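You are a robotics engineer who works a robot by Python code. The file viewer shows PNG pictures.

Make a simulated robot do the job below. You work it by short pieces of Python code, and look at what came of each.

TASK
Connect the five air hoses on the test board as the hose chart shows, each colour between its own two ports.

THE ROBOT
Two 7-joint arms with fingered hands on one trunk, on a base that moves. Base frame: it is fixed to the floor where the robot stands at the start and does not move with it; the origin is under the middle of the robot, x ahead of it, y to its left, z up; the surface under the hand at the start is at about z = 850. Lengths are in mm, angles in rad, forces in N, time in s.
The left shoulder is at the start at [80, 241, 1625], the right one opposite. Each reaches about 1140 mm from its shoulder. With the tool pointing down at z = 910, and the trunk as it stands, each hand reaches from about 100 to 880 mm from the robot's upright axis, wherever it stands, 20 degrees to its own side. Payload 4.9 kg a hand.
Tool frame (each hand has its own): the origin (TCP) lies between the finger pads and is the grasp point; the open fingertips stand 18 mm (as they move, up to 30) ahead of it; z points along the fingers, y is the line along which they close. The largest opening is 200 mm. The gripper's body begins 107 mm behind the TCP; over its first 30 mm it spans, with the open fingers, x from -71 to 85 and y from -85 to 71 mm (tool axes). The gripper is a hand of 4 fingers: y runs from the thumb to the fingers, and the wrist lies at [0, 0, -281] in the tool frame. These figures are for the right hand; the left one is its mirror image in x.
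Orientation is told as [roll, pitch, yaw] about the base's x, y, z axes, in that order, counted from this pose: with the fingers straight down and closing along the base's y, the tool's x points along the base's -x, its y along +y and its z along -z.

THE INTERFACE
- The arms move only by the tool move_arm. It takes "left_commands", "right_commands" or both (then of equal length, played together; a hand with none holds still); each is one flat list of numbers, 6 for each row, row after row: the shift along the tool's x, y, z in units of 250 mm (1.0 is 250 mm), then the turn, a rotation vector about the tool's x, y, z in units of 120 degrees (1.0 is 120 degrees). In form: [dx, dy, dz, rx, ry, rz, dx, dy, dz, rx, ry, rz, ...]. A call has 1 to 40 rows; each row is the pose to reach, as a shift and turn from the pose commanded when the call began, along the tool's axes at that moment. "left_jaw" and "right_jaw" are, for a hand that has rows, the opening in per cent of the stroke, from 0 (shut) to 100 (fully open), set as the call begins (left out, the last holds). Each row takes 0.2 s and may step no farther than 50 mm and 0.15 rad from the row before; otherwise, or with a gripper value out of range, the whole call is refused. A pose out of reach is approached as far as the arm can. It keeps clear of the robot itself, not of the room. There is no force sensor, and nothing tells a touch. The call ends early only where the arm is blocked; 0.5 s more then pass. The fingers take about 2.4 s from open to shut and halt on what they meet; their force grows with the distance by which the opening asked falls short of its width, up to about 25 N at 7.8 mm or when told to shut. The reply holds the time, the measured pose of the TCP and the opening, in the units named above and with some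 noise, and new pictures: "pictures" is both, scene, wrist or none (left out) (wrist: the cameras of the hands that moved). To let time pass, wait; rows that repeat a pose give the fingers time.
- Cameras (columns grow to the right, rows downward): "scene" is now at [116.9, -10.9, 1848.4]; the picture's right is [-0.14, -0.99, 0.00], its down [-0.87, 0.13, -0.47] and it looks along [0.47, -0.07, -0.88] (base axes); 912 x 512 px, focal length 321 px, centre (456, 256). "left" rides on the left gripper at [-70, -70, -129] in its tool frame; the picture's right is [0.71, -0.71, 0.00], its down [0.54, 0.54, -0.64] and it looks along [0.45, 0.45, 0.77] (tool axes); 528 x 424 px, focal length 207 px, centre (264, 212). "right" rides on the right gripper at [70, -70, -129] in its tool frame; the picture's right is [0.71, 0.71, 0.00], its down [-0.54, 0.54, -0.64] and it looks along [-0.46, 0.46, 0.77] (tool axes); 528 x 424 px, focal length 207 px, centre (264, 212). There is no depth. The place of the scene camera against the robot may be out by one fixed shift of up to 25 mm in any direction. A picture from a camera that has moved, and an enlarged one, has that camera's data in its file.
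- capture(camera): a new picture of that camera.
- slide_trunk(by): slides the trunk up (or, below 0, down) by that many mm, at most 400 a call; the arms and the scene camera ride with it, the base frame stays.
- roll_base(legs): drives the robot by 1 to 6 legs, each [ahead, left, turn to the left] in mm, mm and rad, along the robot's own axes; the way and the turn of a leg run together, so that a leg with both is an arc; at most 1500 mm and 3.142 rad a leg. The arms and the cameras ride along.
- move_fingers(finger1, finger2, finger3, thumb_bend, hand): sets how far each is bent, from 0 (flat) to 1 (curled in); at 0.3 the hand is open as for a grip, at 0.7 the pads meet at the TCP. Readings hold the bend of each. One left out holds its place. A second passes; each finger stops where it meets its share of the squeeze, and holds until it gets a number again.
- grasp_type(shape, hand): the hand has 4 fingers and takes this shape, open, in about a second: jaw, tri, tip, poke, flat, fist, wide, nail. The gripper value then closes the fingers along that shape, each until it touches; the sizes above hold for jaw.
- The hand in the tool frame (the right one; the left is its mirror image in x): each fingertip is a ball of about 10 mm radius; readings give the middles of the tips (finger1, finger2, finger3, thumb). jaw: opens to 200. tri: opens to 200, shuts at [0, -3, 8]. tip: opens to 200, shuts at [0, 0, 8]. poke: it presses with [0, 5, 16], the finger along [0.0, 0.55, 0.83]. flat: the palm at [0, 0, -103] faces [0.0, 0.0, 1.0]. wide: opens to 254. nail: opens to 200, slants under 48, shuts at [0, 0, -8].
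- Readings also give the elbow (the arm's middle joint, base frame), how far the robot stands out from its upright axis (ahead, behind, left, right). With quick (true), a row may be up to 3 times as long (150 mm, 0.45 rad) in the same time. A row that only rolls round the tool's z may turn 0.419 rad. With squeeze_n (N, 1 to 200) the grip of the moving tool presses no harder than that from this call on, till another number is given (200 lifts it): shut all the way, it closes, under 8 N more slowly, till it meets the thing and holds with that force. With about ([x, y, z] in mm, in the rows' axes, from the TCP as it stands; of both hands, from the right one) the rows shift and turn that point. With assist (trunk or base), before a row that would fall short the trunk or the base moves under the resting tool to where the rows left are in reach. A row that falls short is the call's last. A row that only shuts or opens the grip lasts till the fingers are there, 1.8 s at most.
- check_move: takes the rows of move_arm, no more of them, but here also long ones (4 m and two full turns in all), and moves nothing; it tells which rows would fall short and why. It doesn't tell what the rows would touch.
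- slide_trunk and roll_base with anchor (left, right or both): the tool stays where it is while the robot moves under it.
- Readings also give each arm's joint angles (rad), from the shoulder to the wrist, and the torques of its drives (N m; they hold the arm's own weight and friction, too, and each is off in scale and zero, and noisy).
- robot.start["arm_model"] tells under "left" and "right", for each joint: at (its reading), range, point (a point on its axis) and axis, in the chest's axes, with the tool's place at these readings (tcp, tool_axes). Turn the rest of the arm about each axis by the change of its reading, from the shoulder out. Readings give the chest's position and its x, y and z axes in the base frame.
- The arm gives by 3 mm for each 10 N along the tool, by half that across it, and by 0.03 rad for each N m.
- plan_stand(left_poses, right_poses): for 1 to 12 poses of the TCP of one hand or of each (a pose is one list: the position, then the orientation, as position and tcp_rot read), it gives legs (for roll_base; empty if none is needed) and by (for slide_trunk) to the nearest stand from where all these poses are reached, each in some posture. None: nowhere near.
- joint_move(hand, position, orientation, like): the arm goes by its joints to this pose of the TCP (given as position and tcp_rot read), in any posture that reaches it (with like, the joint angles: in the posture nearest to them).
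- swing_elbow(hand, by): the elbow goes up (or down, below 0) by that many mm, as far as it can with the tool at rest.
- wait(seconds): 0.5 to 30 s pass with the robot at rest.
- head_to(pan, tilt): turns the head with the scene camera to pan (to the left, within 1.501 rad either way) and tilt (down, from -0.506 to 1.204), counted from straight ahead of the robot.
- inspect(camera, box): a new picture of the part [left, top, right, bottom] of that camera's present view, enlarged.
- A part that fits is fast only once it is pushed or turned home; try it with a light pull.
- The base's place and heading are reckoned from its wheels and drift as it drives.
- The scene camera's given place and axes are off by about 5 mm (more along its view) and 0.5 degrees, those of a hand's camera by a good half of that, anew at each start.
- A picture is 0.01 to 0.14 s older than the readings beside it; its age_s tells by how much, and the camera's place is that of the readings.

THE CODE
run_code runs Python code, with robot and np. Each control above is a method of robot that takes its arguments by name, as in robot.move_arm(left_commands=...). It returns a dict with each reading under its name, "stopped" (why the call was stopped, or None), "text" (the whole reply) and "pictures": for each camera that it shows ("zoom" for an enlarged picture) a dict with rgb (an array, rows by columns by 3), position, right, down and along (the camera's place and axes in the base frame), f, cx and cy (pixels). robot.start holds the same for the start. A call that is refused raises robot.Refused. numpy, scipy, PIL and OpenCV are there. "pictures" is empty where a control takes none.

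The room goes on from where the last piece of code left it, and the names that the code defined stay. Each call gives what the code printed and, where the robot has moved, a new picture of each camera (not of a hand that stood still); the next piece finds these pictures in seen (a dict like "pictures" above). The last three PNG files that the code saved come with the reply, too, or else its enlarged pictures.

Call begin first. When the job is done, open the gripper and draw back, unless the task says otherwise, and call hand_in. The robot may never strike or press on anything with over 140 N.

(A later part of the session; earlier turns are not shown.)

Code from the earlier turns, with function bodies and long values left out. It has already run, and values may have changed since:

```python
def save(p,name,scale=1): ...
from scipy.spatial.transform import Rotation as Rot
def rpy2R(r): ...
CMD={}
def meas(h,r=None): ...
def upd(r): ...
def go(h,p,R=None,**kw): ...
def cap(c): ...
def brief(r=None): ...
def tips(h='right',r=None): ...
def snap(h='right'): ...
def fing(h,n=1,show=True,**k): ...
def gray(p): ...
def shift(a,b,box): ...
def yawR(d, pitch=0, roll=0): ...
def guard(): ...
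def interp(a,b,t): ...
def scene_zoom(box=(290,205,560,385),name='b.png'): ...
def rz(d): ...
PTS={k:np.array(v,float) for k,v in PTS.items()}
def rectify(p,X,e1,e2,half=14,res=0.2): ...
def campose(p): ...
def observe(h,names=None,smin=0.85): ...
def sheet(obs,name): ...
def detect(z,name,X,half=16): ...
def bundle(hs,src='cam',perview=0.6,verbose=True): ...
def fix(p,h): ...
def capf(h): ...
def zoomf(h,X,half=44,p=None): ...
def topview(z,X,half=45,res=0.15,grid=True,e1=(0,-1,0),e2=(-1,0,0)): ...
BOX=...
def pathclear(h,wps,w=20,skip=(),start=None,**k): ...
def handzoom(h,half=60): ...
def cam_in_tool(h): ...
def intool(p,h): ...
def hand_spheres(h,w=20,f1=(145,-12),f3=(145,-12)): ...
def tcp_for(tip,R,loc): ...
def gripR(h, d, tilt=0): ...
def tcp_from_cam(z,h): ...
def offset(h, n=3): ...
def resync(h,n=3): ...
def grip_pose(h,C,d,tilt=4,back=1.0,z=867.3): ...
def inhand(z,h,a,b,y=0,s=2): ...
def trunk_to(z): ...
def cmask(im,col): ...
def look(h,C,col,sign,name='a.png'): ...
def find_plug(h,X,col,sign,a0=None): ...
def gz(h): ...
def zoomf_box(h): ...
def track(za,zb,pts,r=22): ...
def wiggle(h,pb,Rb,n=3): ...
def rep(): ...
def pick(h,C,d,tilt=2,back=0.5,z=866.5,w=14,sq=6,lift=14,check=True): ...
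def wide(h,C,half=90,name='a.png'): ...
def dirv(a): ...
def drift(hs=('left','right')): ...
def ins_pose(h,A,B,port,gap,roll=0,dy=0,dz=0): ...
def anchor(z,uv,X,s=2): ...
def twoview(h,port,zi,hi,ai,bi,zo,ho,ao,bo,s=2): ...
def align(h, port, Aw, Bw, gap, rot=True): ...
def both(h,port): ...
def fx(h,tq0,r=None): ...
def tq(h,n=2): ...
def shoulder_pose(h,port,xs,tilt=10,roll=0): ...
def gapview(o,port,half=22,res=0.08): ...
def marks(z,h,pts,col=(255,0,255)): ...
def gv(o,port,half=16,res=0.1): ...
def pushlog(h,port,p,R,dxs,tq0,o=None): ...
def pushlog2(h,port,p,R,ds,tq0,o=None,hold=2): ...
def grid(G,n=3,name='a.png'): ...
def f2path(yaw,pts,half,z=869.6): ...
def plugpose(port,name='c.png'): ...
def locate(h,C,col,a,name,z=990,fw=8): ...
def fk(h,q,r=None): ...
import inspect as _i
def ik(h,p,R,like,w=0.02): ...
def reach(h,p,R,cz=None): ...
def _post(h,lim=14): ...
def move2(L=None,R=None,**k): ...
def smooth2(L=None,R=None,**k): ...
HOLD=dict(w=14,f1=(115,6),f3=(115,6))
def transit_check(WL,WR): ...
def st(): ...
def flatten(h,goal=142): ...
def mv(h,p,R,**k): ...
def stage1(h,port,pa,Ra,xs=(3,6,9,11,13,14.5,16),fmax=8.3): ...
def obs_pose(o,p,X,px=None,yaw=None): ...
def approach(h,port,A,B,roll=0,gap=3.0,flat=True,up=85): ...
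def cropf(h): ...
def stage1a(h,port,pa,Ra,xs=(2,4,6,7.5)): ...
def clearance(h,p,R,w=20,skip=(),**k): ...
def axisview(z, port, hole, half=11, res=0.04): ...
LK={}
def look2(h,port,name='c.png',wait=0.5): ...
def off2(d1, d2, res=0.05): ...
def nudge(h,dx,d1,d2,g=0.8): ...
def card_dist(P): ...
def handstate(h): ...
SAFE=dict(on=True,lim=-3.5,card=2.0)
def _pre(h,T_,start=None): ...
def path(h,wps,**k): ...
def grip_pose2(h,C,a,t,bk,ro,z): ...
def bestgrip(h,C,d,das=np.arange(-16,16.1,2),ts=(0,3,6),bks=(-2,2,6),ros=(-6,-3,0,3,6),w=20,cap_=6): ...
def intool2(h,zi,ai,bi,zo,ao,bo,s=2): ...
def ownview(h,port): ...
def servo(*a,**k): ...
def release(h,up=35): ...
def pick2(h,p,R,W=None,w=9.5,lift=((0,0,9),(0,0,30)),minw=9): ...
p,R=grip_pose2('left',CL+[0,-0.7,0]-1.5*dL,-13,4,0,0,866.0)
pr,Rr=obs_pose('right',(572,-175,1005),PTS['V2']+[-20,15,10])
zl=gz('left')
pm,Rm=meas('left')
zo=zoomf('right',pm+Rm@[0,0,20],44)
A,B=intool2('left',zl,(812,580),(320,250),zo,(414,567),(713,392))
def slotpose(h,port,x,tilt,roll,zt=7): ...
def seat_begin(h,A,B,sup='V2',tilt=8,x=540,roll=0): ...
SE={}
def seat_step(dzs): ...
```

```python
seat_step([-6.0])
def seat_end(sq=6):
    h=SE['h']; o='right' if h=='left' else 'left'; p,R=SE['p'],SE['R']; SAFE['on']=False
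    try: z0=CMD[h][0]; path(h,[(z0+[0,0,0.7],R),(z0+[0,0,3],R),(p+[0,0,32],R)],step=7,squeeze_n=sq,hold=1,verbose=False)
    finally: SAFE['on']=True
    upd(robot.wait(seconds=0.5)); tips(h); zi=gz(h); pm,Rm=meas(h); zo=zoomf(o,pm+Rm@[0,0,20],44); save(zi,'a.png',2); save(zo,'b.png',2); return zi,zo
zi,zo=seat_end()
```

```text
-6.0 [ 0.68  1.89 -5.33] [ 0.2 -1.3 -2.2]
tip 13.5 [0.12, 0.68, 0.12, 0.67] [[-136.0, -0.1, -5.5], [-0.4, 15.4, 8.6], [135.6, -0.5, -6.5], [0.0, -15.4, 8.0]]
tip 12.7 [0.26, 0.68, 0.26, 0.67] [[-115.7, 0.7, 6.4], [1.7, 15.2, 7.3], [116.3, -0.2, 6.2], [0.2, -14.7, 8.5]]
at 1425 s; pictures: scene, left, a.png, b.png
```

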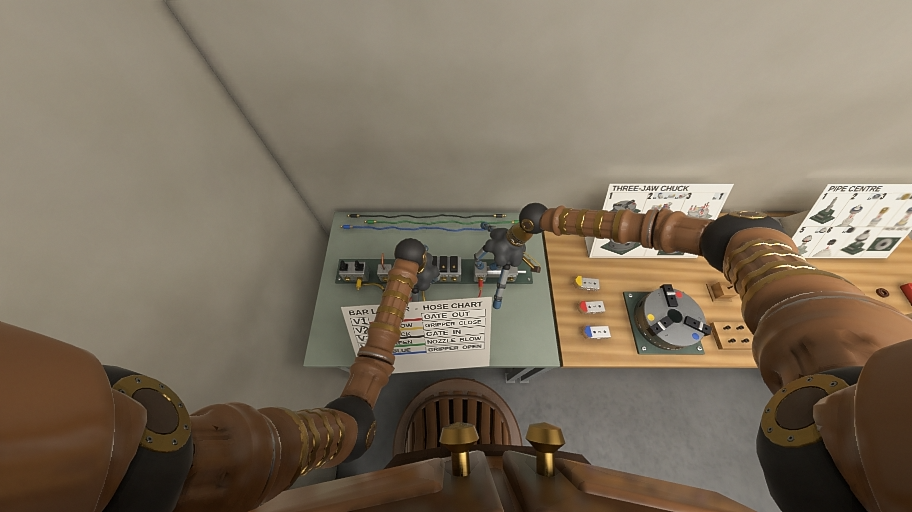

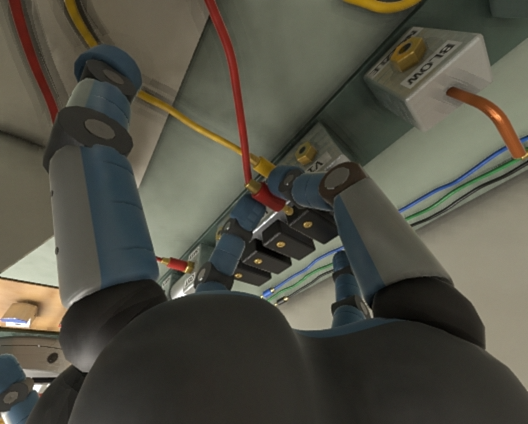

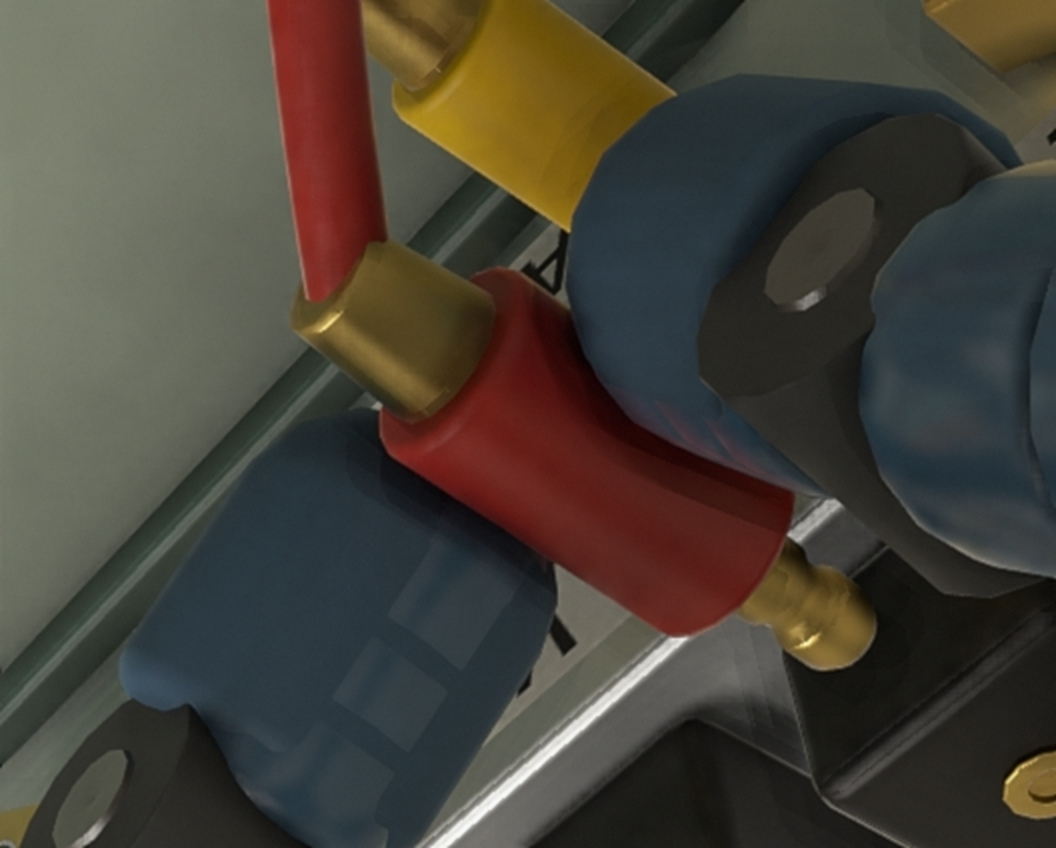

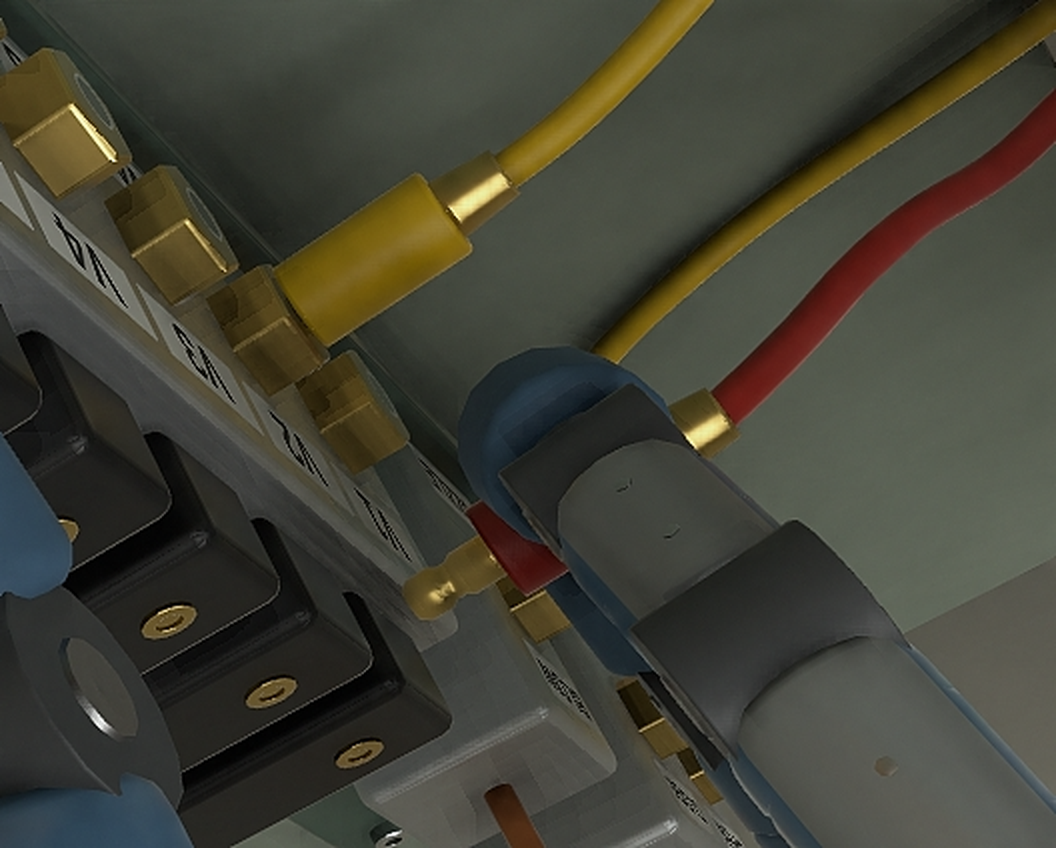

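```python
A,B=intool2('left',zi,(826,620),(335,283),zo,(431,594),(724,411))
tips('left'); print(CMD['left'][0],CMD['right'][0])
for ro in (-18,-22,-26):
    p,R=ins_pose('left',A,B,'V1',3.5,roll=ro); print(ro,p,Rot.from_matrix(R).as_euler('xyz',degrees=True), pathclear('left',[(p,R),(p+[14,0,0],R)],12,f1=(115,6),start=(p+[0,0,60],R)))
save(zi,'a.png',2); save(zo,'b.png',2)
for k,v in BOX.items(): print(k,v)
```

```text
A [26.03 -1.57  7.86] [0.3, 0.3] B [-20.46   1.09   4.59] [0.7, 0.7] 46.682719557991895
tip 12.7 [0.26, 0.68, 0.26, 0.67] [[-115.7, 0.7, 6.4], [1.7, 15.2, 7.3], [116.3, -0.2, 6.2], [0.2, -14.7, 8.5]]
[538.62  50.31 953.03] [ 572. -175. 1005.]
-18 [528.59  88.7  901.74] [162.08  -4.83  -1.88] [(-0.8, 'coil', 'f3'), (-0.6, 'plugV2', 'f2'), (8.0, 'hexV1', 'th'), (10.1, 'man', 'f3')]
-22 [528.59  89.1  901.6 ] [158.07  -4.95  -1.53] [(-1.6, 'coil', 'f3'), (0.7, 'plugV2', 'f2'), (7.9, 'hexV1', 'th'), (9.8, 'man', 'f3')]
-26 [528.59  89.48 901.44] [154.05  -5.04  -1.19] [(-1.3, 'coil', 'f3'), (2.2, 'plugV2', 'f2'), (7.8, 'hexV1', 'th'), (9.1, 'man', 'f3')]
plate (570, 667, -355, 380, 800, 858)
grip (574, 623, 259, 348, 850, 927)
jaws (585, 612, 266, 342, 920, 971)
noz (574, 620, 165, 211, 850, 927)
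tube (592, 637, 184, 192, 920, 979)
man (574, 643, -88, 113, 850, 927)
coil (578, 636, -78, 103, 920, 948)
cylO (574, 623, -180, -134, 850, 927)
cylI (574, 623, -290, -244, 850, 927)
rod (592, 604, -322, -290, 890, 902)
table (270, 888, -2000, 440, 700, 850)
backwall (905, 1200, -2000, 2000, 0, 3000)
leftwall (-500, 1200, 538, 900, 0, 3000)
chuckjaws (380, 620, -640, -500, 850, 885)
sign2 (660, 900, -1000, -585, 850, 1125)
hexOPEN (562, 574, np.float64(315.1767431630768), np.float64(335.1767431630768), 886, 906)
hexCLOSE (562, 574, np.float64(271.26024030773044), np.float64(291.26024030773044), 886, 906)
hexBLOW (562, 574, np.float64(178.07853107867098), np.float64(198.07853107867098), 886, 906)
hexV1 (562, 574, np.float64(76.90407923630843), np.float64(96.90407923630843), 886, 906)
hexV2 (562, 574, np.float64(39.91107471943806), np.float64(59.91107471943806), 886, 906)
hexV3 (562, 574, np.float64(2.874918222881533), np.float64(22.874918222881533), 886, 906)
hexV4 (562, 574, np.float64(-34.14071376863383), np.float64(-14.140713768633834), 886, 906)
hexV5 (562, 574, np.float64(-71.12359087639854), np.float64(-51.12359087639853), 886, 906)
hexOUT (562, 574, np.float64(-167.08861606327102), np.float64(-147.08861606327102), 886, 906)
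hexIN (562, 574, np.float64(-277.0936001362517), np.float64(-257.0936001362517), 886, 906)
plugV2 (525, 562, 42, 58, 888, 904)
plugCLOSE (525, 562, 273.5, 289, 888, 904)
plugOUT (525, 562, -165, -149, 888, 904)
at 1425 s; pictures: a.png, b.png
```

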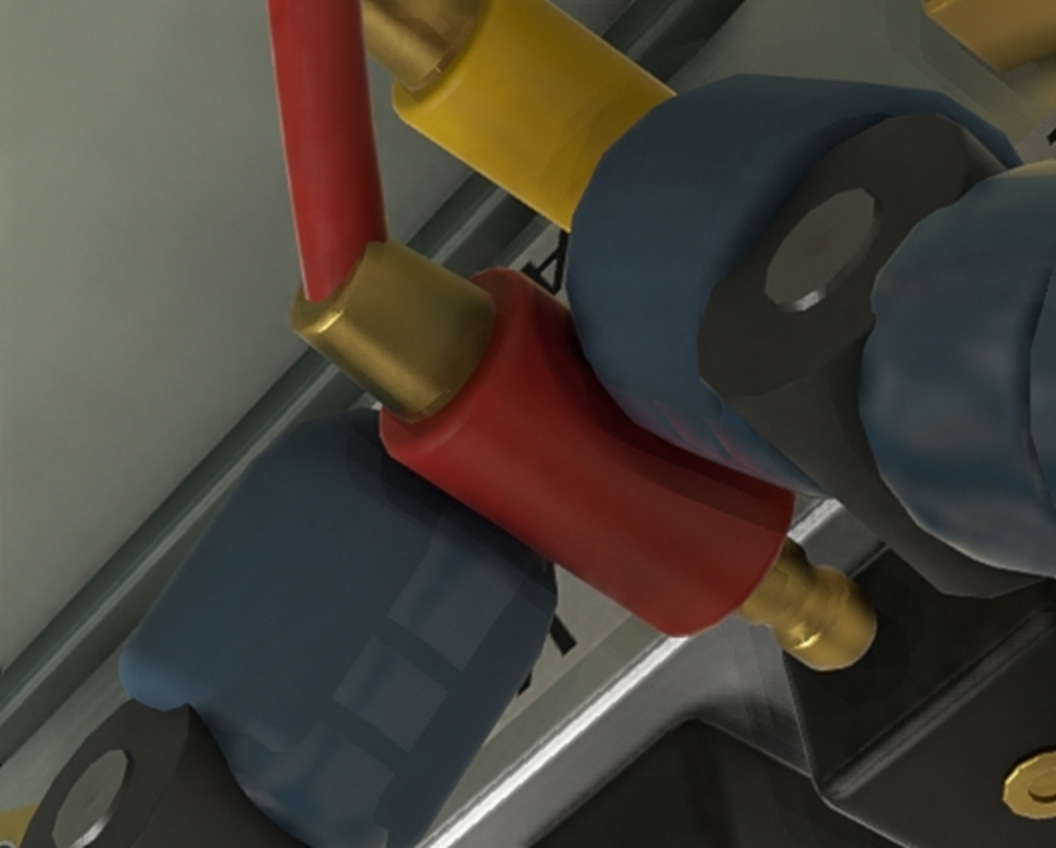

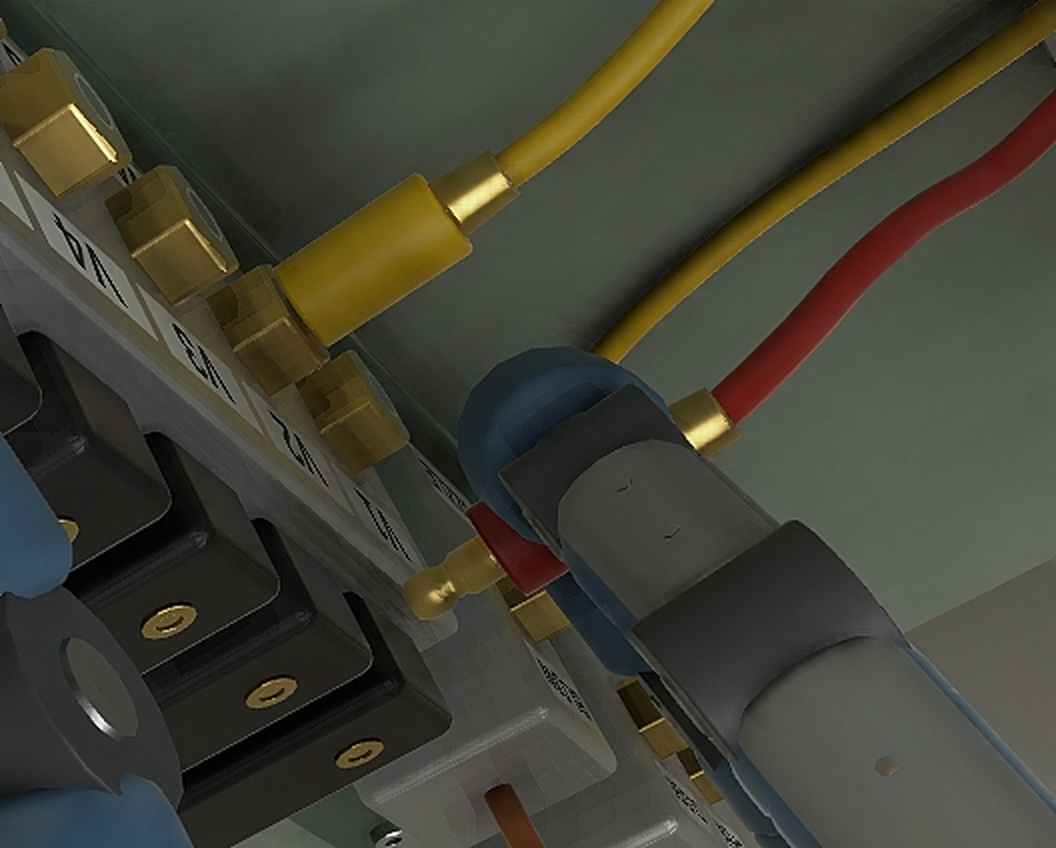

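```python
def approach2(h,port,A,B,roll=0,gap=3.5,flat=True,up=70,sq=22):
    p,R=ins_pose(h,A,B,port,gap,roll=roll); K='L' if h=='left' else 'R'
    print(pathclear(h,[(p+[0,0,up],R)],**HOLD))
    smooth2(**{K:(p+[0,0,up],R)},vmax=12,wmax=0.06); resync(h,2)
    go(h,p+[0,0,up],R,jaw=0,squeeze_n=sq,hold=2,verbose=False); tips(h)
    if flat: flatten(h)
    smooth2(**{K:(p+[-1,0,12],R)},vmax=15); mv(h,p,R,step=4,hold=2); upd(robot.wait(seconds=0.5))
    zi,zo=both(h,port); save(zi,'a.png',2); save(zo,'b.png',2); tips(h); return zi,zo
zi,zo=approach2('left','V1',A,B,roll=-22,gap=3.5)
brief()
```

```text
[(12.2, 'coil', 'f3'), (26.9, 'man', 'f3'), (31.3, 'plugV2', 'f2'), (34.7, 'hexV2', 'th')]
tip 12.2 [0.25, 0.69, 0.26, 0.68] [[-116.8, 0.4, 5.9], [-0.8, 14.8, 7.0], [116.3, -0.2, 6.2], [0.1, -12.3, 6.6]]
fingers 102.1 [0.26, 0.69, 0.06, 0.68] [[-115.8, 0.9, 6.6], [-0.8, 14.8, 7.0], [138.8, 0.0, -10.6], [0.1, -12.3, 6.6]]
left at [528.6  90.  901.2] err [ 0.01  0.9  -0.4 ] rerr [ 3. -4.  1.] elbow [117.5, 160.3, 1311.1] q [ 0.79 -0.01 -0.7   1.32  0.4  -1.28 -1.81]
fingers 102.1 [0.26, 0.69, 0.06, 0.68] [[-115.8, 0.9, 6.6], [-0.8, 14.8, 7.0], [138.8, 0.0, -10.6], [0.1, -12.3, 6.6]]
left_elbow [117.5, 160.3, 1311.1]; right_elbow [374.3, -544.1, 1506.2]; stands out [734.0, 300.0, 351.0, 549.0]; robot x, y, heading [1.8, -81.2, 0.001]; chest position [5.8, -80.9, 1757.9];
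at 1437 s; pictures: scene, left, a.png, b.png
```

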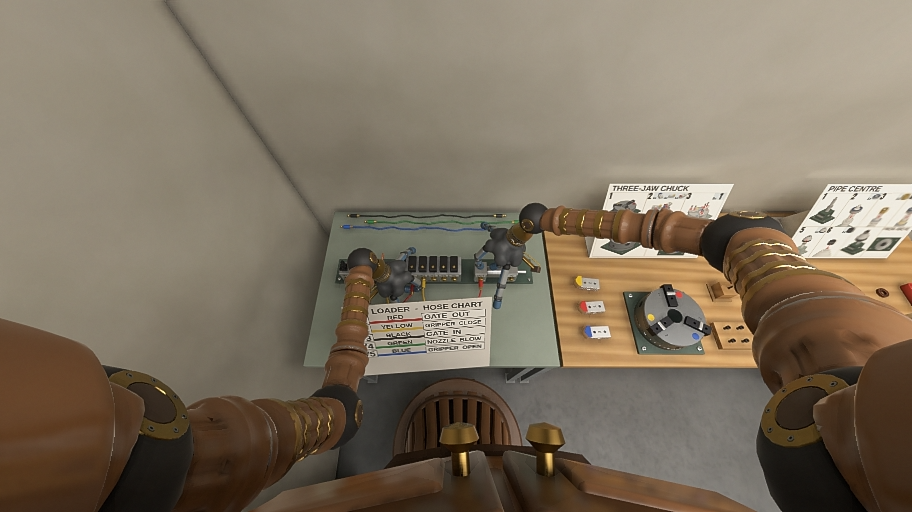

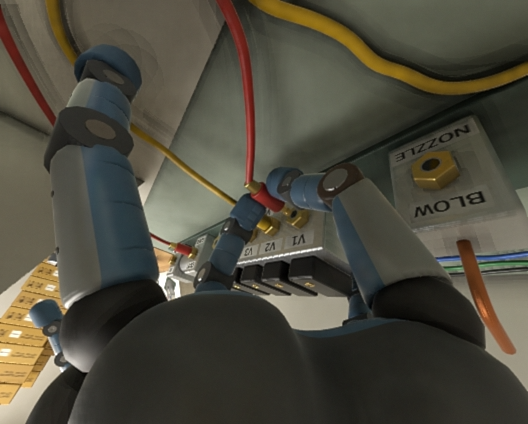

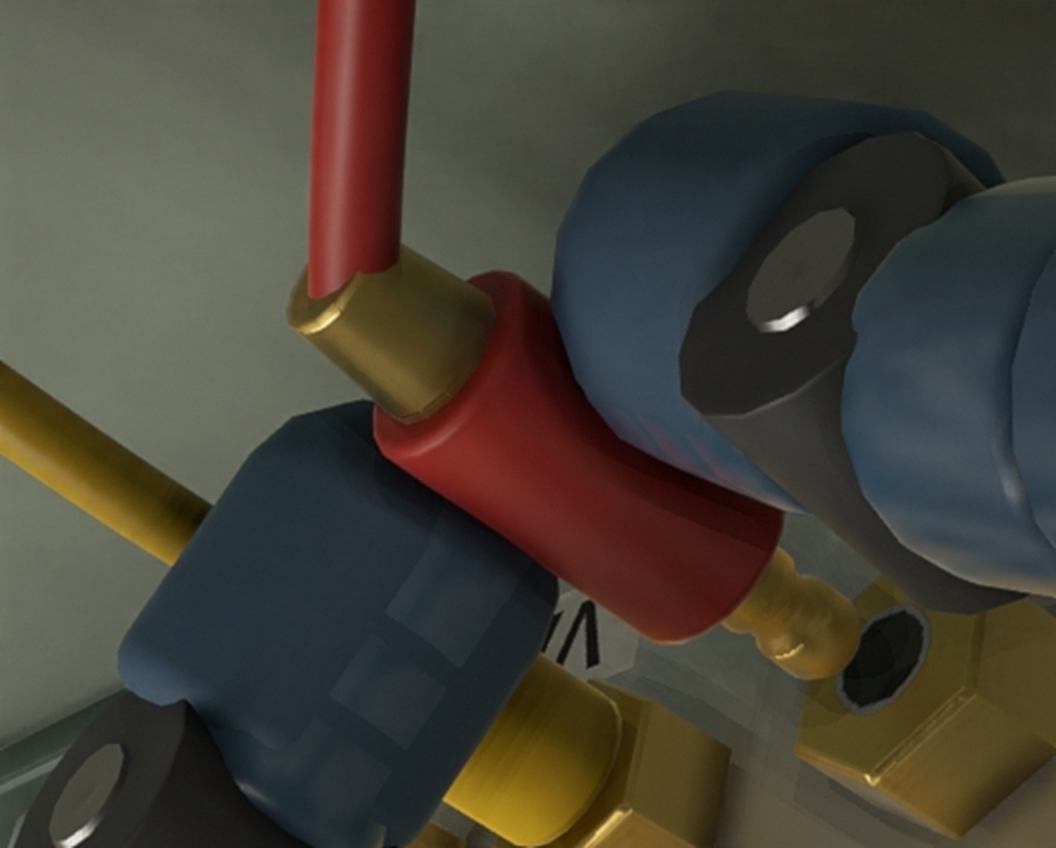

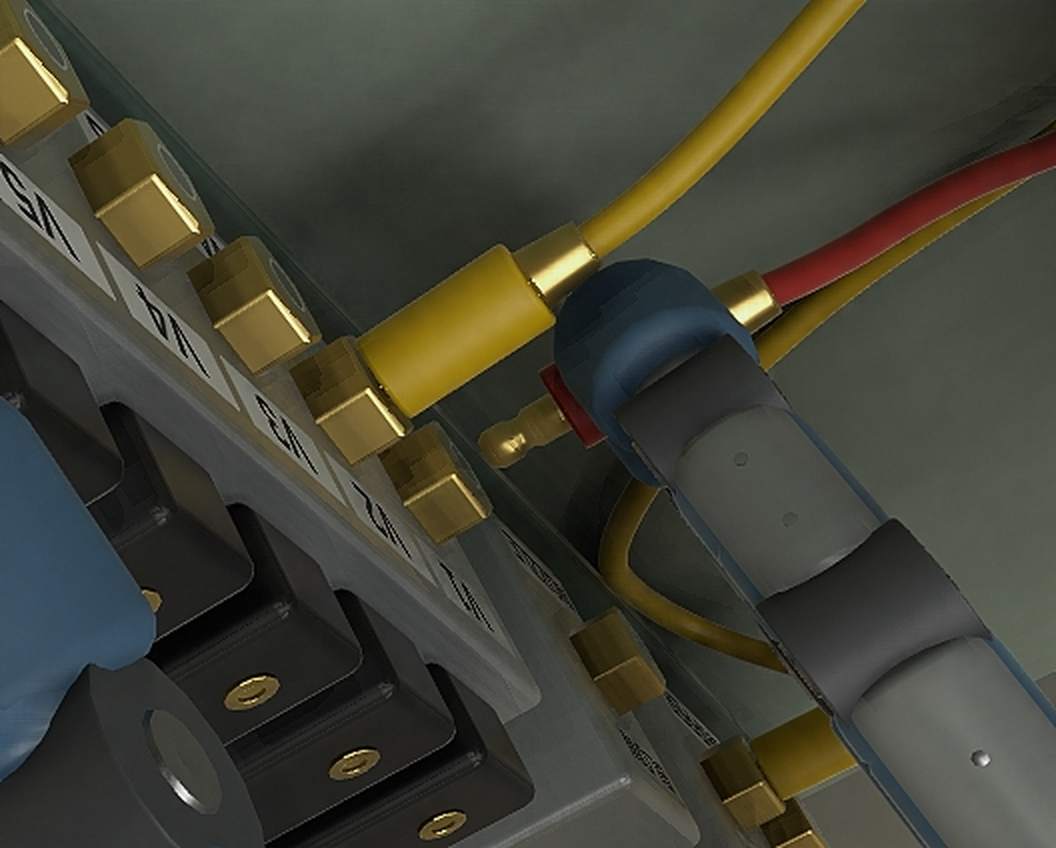

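```python
Aw,Bw=twoview('left','V1',zi,(884,660),(808,630),(330,286),zo,(464,467),(504,446),(768,291))
p,R=align('left','V1',Aw,Bw,2.0); print(p-CMD['left'][0],np.degrees(Rot.from_matrix(R@CMD['left'][1].T).as_rotvec()))
i1,n1=axisview(zi,'V1',None,13,0.05); i2,n2=axisview(zo,'V1',None,13,0.05); LK.update(n1=n1,n2=n2); print(n1,n2)
save(dict(rgb=np.hstack([i1,i2])),'c.png')
```

```text
A-port [-7.31 -0.87  0.98] [0.1, 0.1] B-port [-53.96   0.43   0.59] [0.3, 0.3] len 46.7 yaw/pitch deg [-1.6   0.48]
in tool A [26.33  0.13  8.16] B [-20.18   1.38   4.55]
[ 1.77  0.14 -0.76] [-0.    0.48  1.6 ]
[ 0.   -0.65  0.76] [ 0.   -0.48 -0.88]
at 1437 s; pictures: c.png
```

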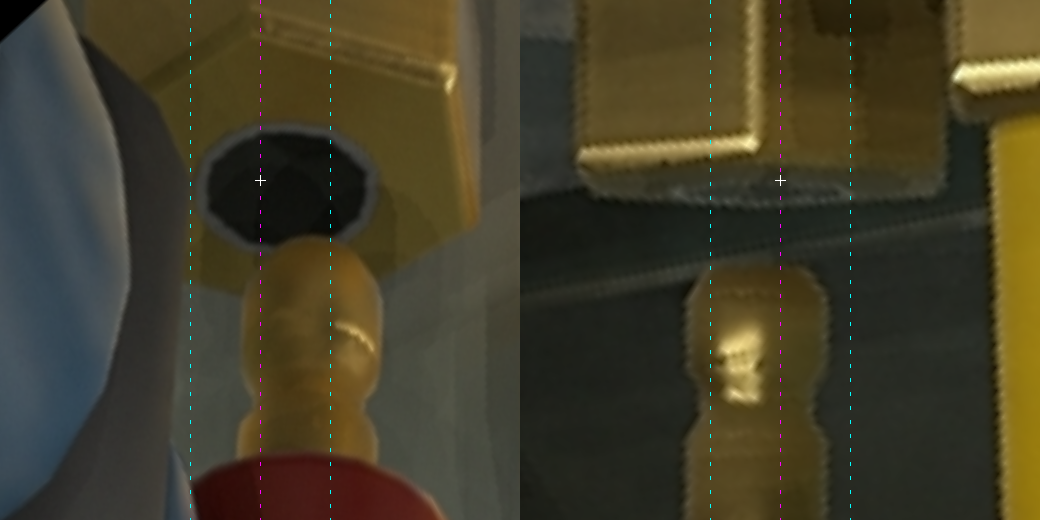

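```python
SAFE['lim']=-3.5
go('left',p+[-0.5,0,0.1],R,step=1.0,rstep=0.015,hold=2); look2('left','V1')
```

```text
left at [529.7  90.6 900.7] err [-0.16  1.37 -0.24] rerr [-1. -3. -3.] w 102.1 t 1437.8
fingers 102.1 [0.26, 0.69, 0.06, 0.68] [[-115.8, 0.9, 6.6], [-0.8, 14.8, 7.0], [138.8, 0.0, -10.6], [0.1, -12.3, 6.6]]
at 1438 s; pictures: scene, c.png
```

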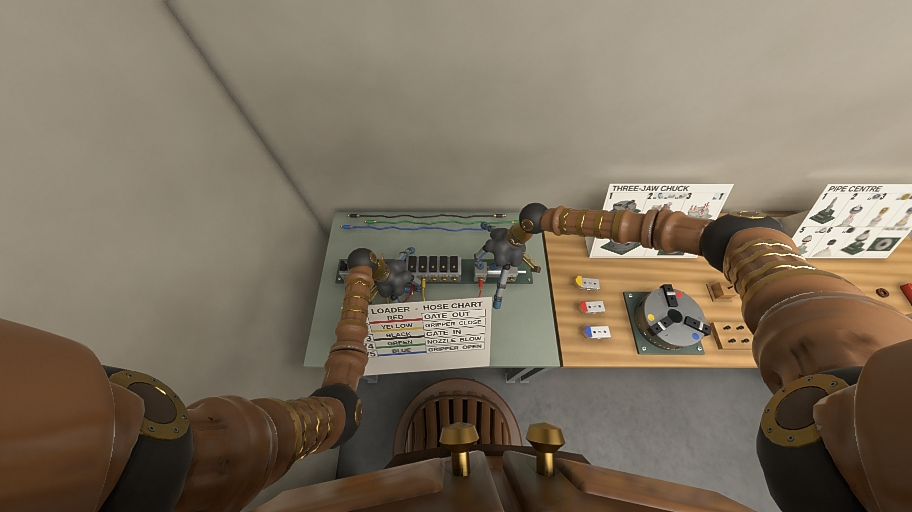

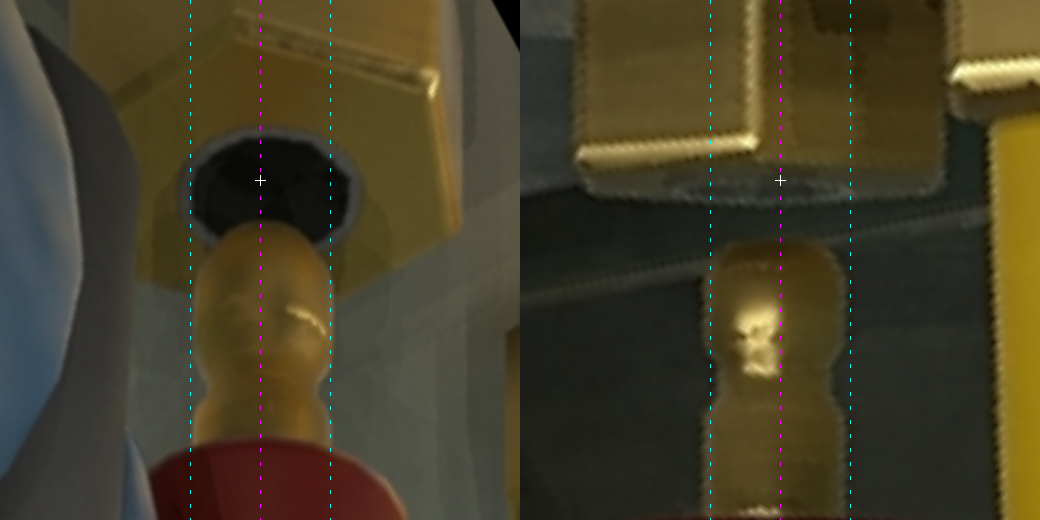

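```python
tq0=tq('left',2); p0,R0=CMD['left']; p0=p0+[0,0.2,0.55]
SAFE['on']=False
try:
    path('left',[(p0+[0.5,0,0],R0),(p0+[8,0,0],R0)],step=1.2,hold=2)
finally: SAFE['on']=True
print(fx('left',tq0)); look2('left','V1'); print(fx('left',tq0)); save(LK['zi'],'a.png',2)
```

```text
left at [536.   90.  901.5] err [-1.86  0.57  0.01] rerr [-124.  594. 3065.] w 102.1 t 1441.4
[ 2.88 -1.21  0.63]
fingers 102.1 [0.26, 0.69, 0.06, 0.68] [[-115.8, 0.9, 6.6], [-0.8, 14.8, 7.0], [138.8, 0.0, -10.6], [-0.5, -14.4, 7.0]]
[ 2.84 -1.08  1.06]
at 1442 s; pictures: scene, left, c.png, a.png
```

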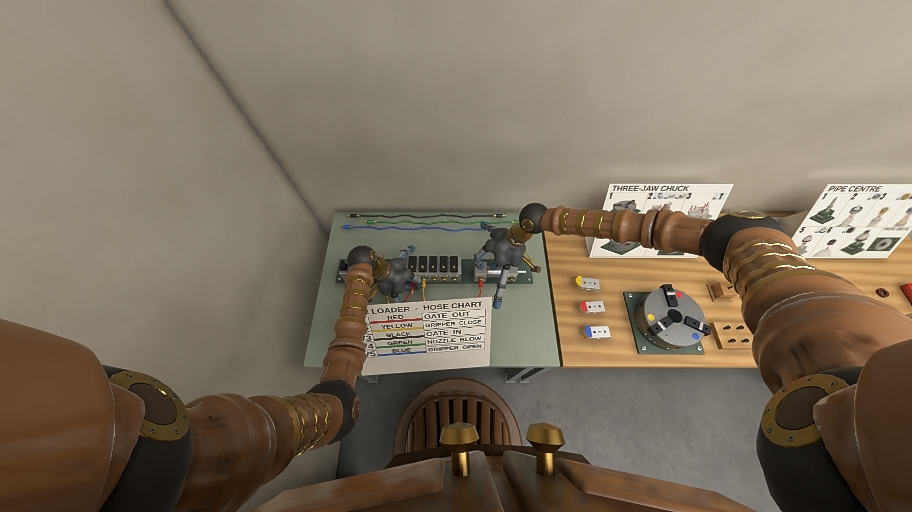

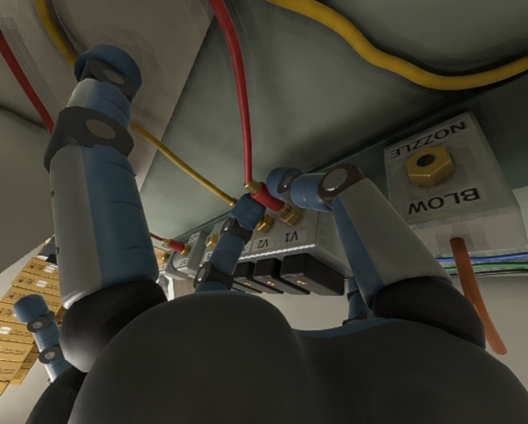

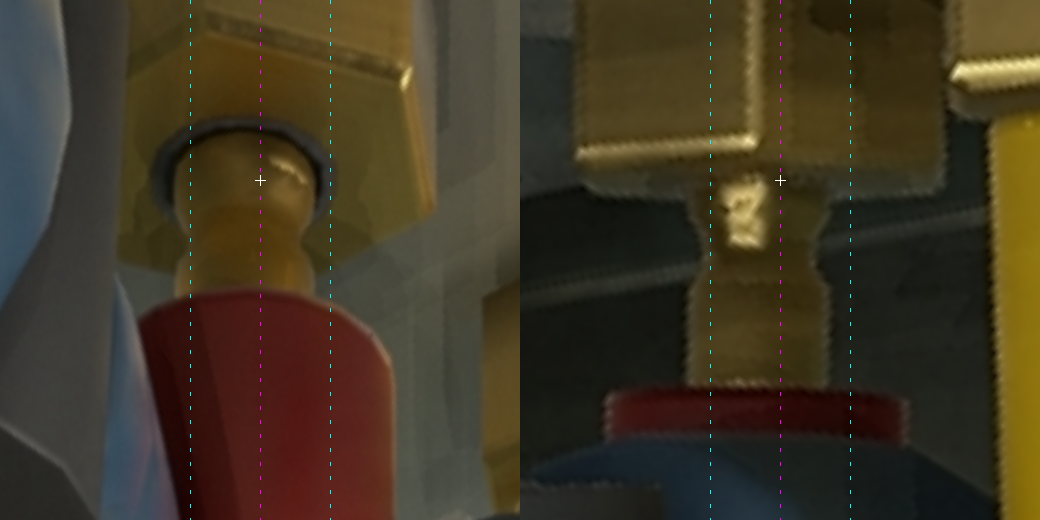

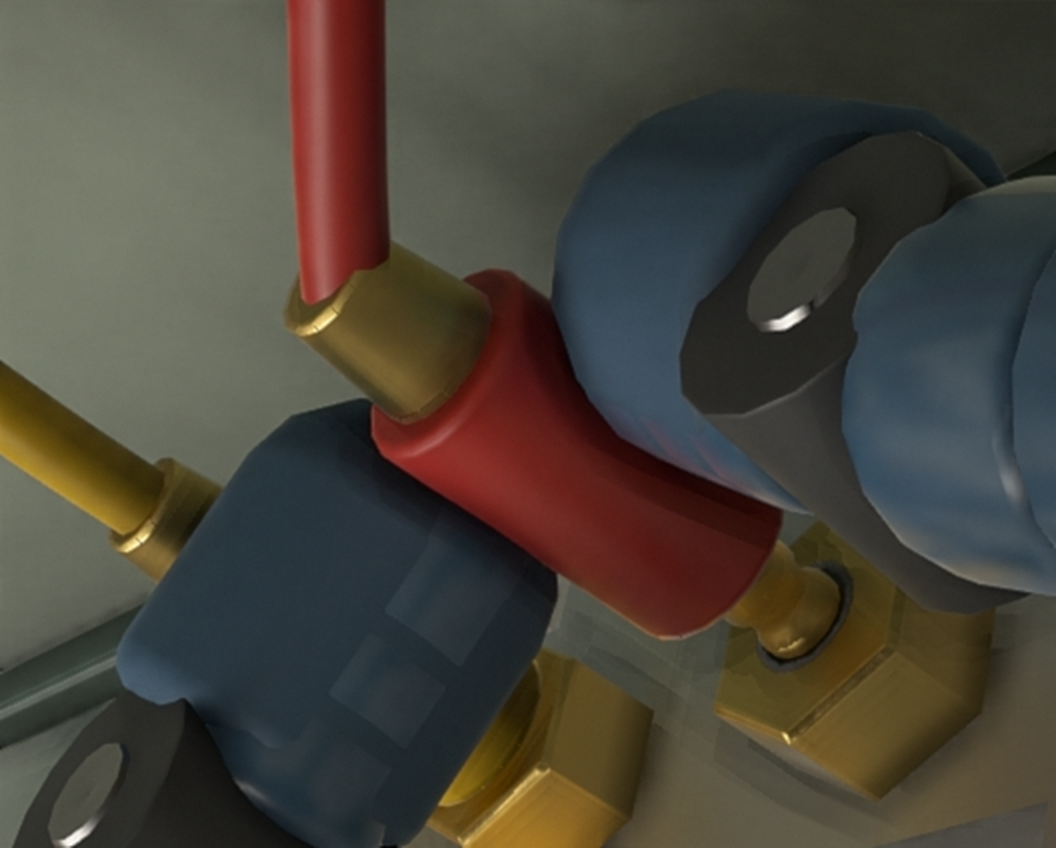

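```python
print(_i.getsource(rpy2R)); 
Rv=CMD['left'][1]; R0=np.diag([-1.,1,-1]); pv=p0.copy()
print(np.round(Rot.from_matrix(meas('left')[1]@Rv.T).as_rotvec()*1000), np.round(Rot.from_matrix(meas('right')[1]@CMD['right'][1].T).as_rotvec()*1000))
import re
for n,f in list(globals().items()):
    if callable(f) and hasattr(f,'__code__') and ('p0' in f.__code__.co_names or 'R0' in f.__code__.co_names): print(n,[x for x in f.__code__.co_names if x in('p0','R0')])
```

```text
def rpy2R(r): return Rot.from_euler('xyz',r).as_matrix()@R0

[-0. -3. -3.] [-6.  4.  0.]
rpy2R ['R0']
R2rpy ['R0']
at 1442 s; pictures: none, as the robot has not moved
```

```python
lat,out=servo('left',pv,Rv,tq0,[10.5,13,15.5,17.5,19],fmax=18,pic=lambda: gv('right','V1'))
grid(out,3,'a.png')
```

```text
dx 10.5 lat [0. 0.] trav [ 7.9  0.5 -0.5] F [ 5.2 -1.5  1.2] tips [-1.2 14.1  7.4] [ -0.5 -14.4   7. ] mid [537.5  87.3 894.2]
dx 13 lat [ 0.7 -0.5] trav [10.7  0.3  0.4] F [ 5.  -1.5  0.6] tips [-1.2 14.1  7.4] [ -0.5 -14.4   7. ] mid [540.3  87.1 895.1]
dx 15.5 lat [ 1.5 -0.5] trav [12.3  1.  -1. ] F [ 7.3 -0.6  1.2] tips [-1.6 15.   6.3] [ -0.5 -14.4   7. ] mid [541.6  87.6 894.4]
dx 17.5 lat [ 1.5 -0.9] trav [13.   2.2 -2.5] F [10.9 -1.8  0.6] tips [-3.  14.   6.8] [ -0.5 -14.4   7. ] mid [541.6  89.2 892.4]
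dx 19 lat [ 2.4 -0.9] trav [13.2  2.3 -2.6] F [10.7 -1.  -0.8] tips [-3.  14.   6.8] [ -0.1 -12.7   6.7] mid [542.   88.6 892.8]
at 1446 s; pictures: scene, left, a.png
```

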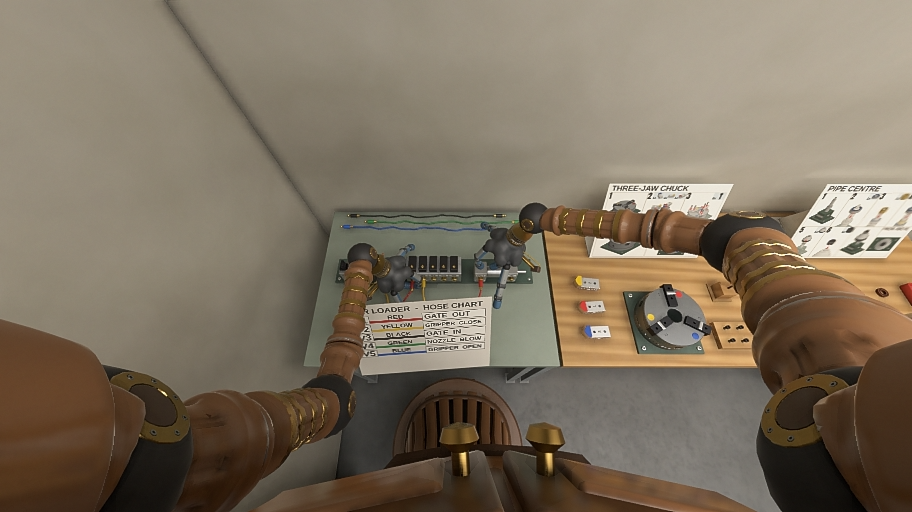

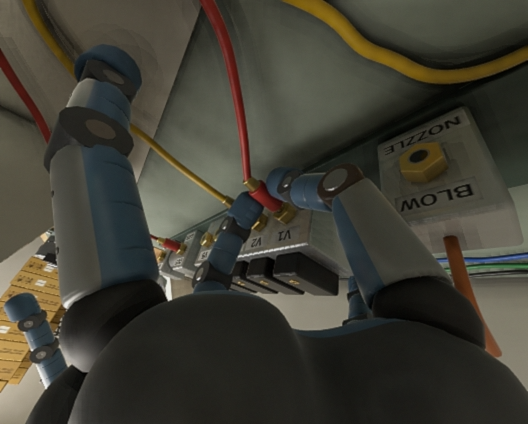

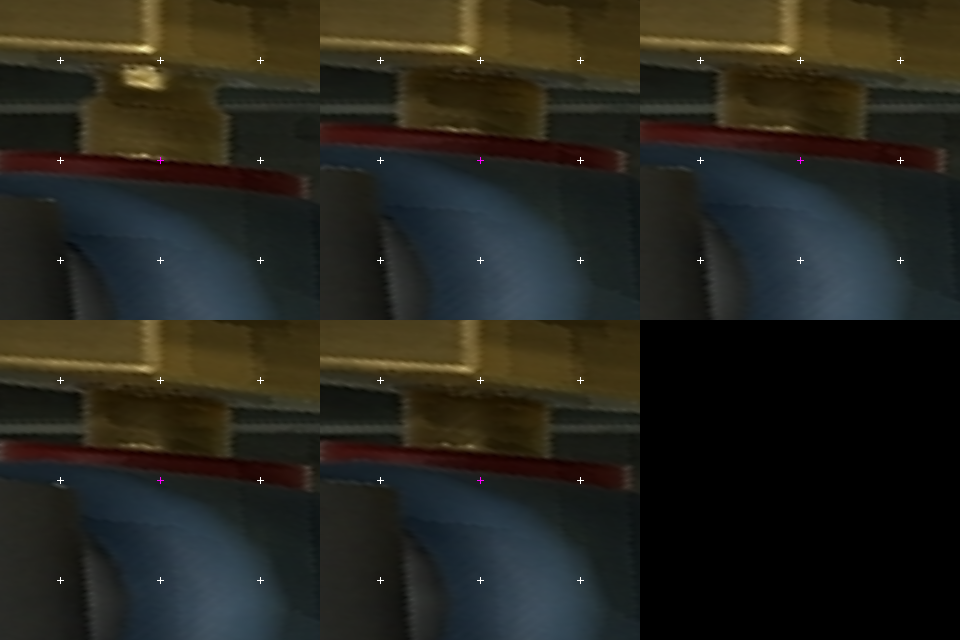

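```python
G=[np.asarray(gz('left')['rgb'])]
lat,out=servo('left',pv,Rv,tq0,[20.5,22,23.5],lat=[1.8,0.6],fmax=20,pic=lambda: gv('right','V1'))
grid(out,3,'a.png'); G.append(np.asarray(gz('left')['rgb'])); grid(G,2,'b.png')
```

```text
dx 20.5 lat [1.8 0.6] trav [13.4  2.7 -0.8] F [11.5 -1.2  2.3] tips [-4.4 14.4  6.9] [ -0.1 -13.5   7.1] mid [541.5  89.  894.2]
dx 22 lat [ 2.4 -0.3] trav [15.8  1.9 -1. ] F [12.6 -0.9  1.6] tips [-4.8 14.   7.1] [  0.2 -12.6   6.8] mid [543.8  88.  894.2]
dx 23.5 lat [ 2.4 -0.9] trav [17.6  2.4 -1.5] F [13.6 -0.8 -0.6] tips [-6.6 14.   6.1] [  0.2 -12.6   6.8] mid [544.7  88.7 894.1]
at 1449 s; pictures: scene, left, a.png, b.png
```

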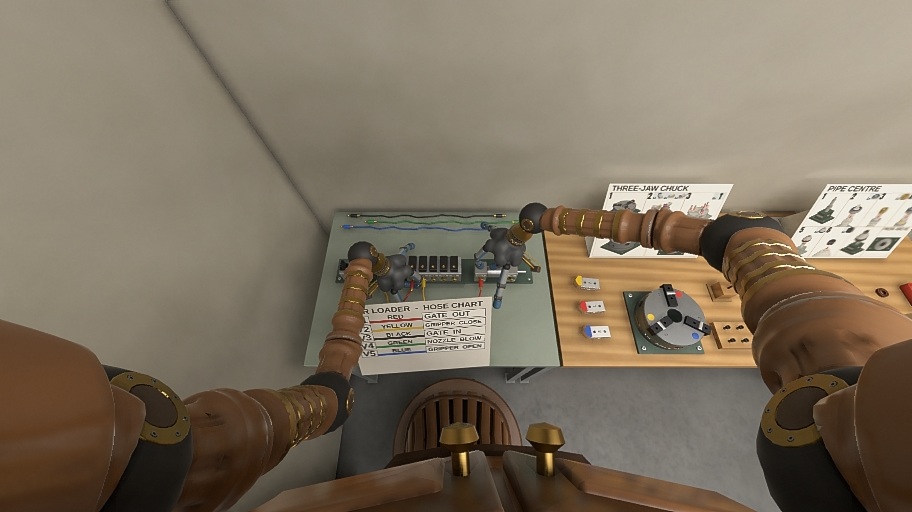

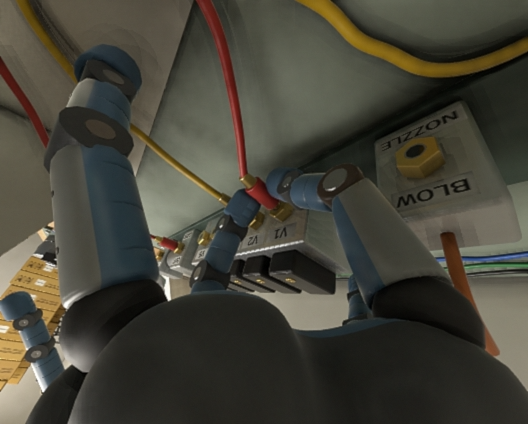

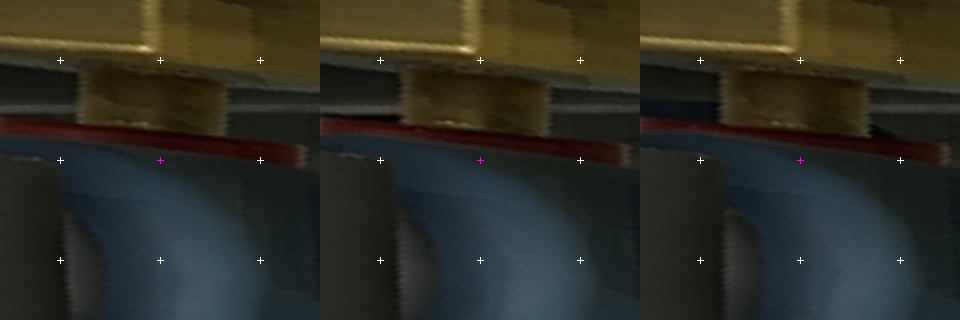

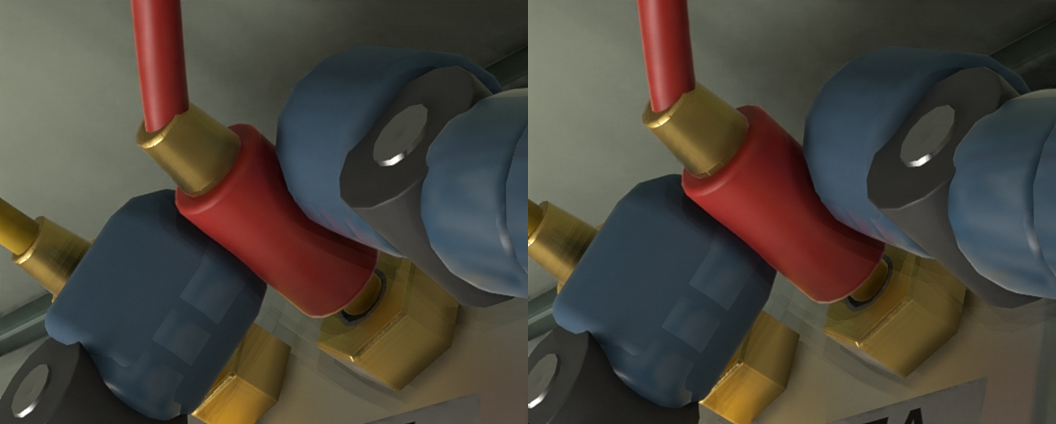

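```python
zi,zo=both('left','V1'); print(np.degrees(Rot.from_matrix(meas('left')[1]@Rv.T).as_rotvec()))
lat,out=servo('left',pv,Rv,tq0,[17],lat=[1.0,0.0],fmax=20); print(np.degrees(Rot.from_matrix(meas('left')[1]@Rv.T).as_rotvec()))
zi2,zo2=both('left','V1')
save(zo,'a.png',2); save(zi2,'b.png',2); save(zo2,'c.png',2)
```

```text
[-0.18  0.4  -0.1 ]
dx 17 lat [1. 0.] trav [17.   0.7  1.4] F [ 2.7 -0.7  2.1] tips [-5.1 13.5  7.2] [  0.5 -14.2   7. ] mid [545.2  87.8 896. ]
[-0.12 -0.23  0.13]
at 1451 s; pictures: scene, a.png, b.png, c.png
```

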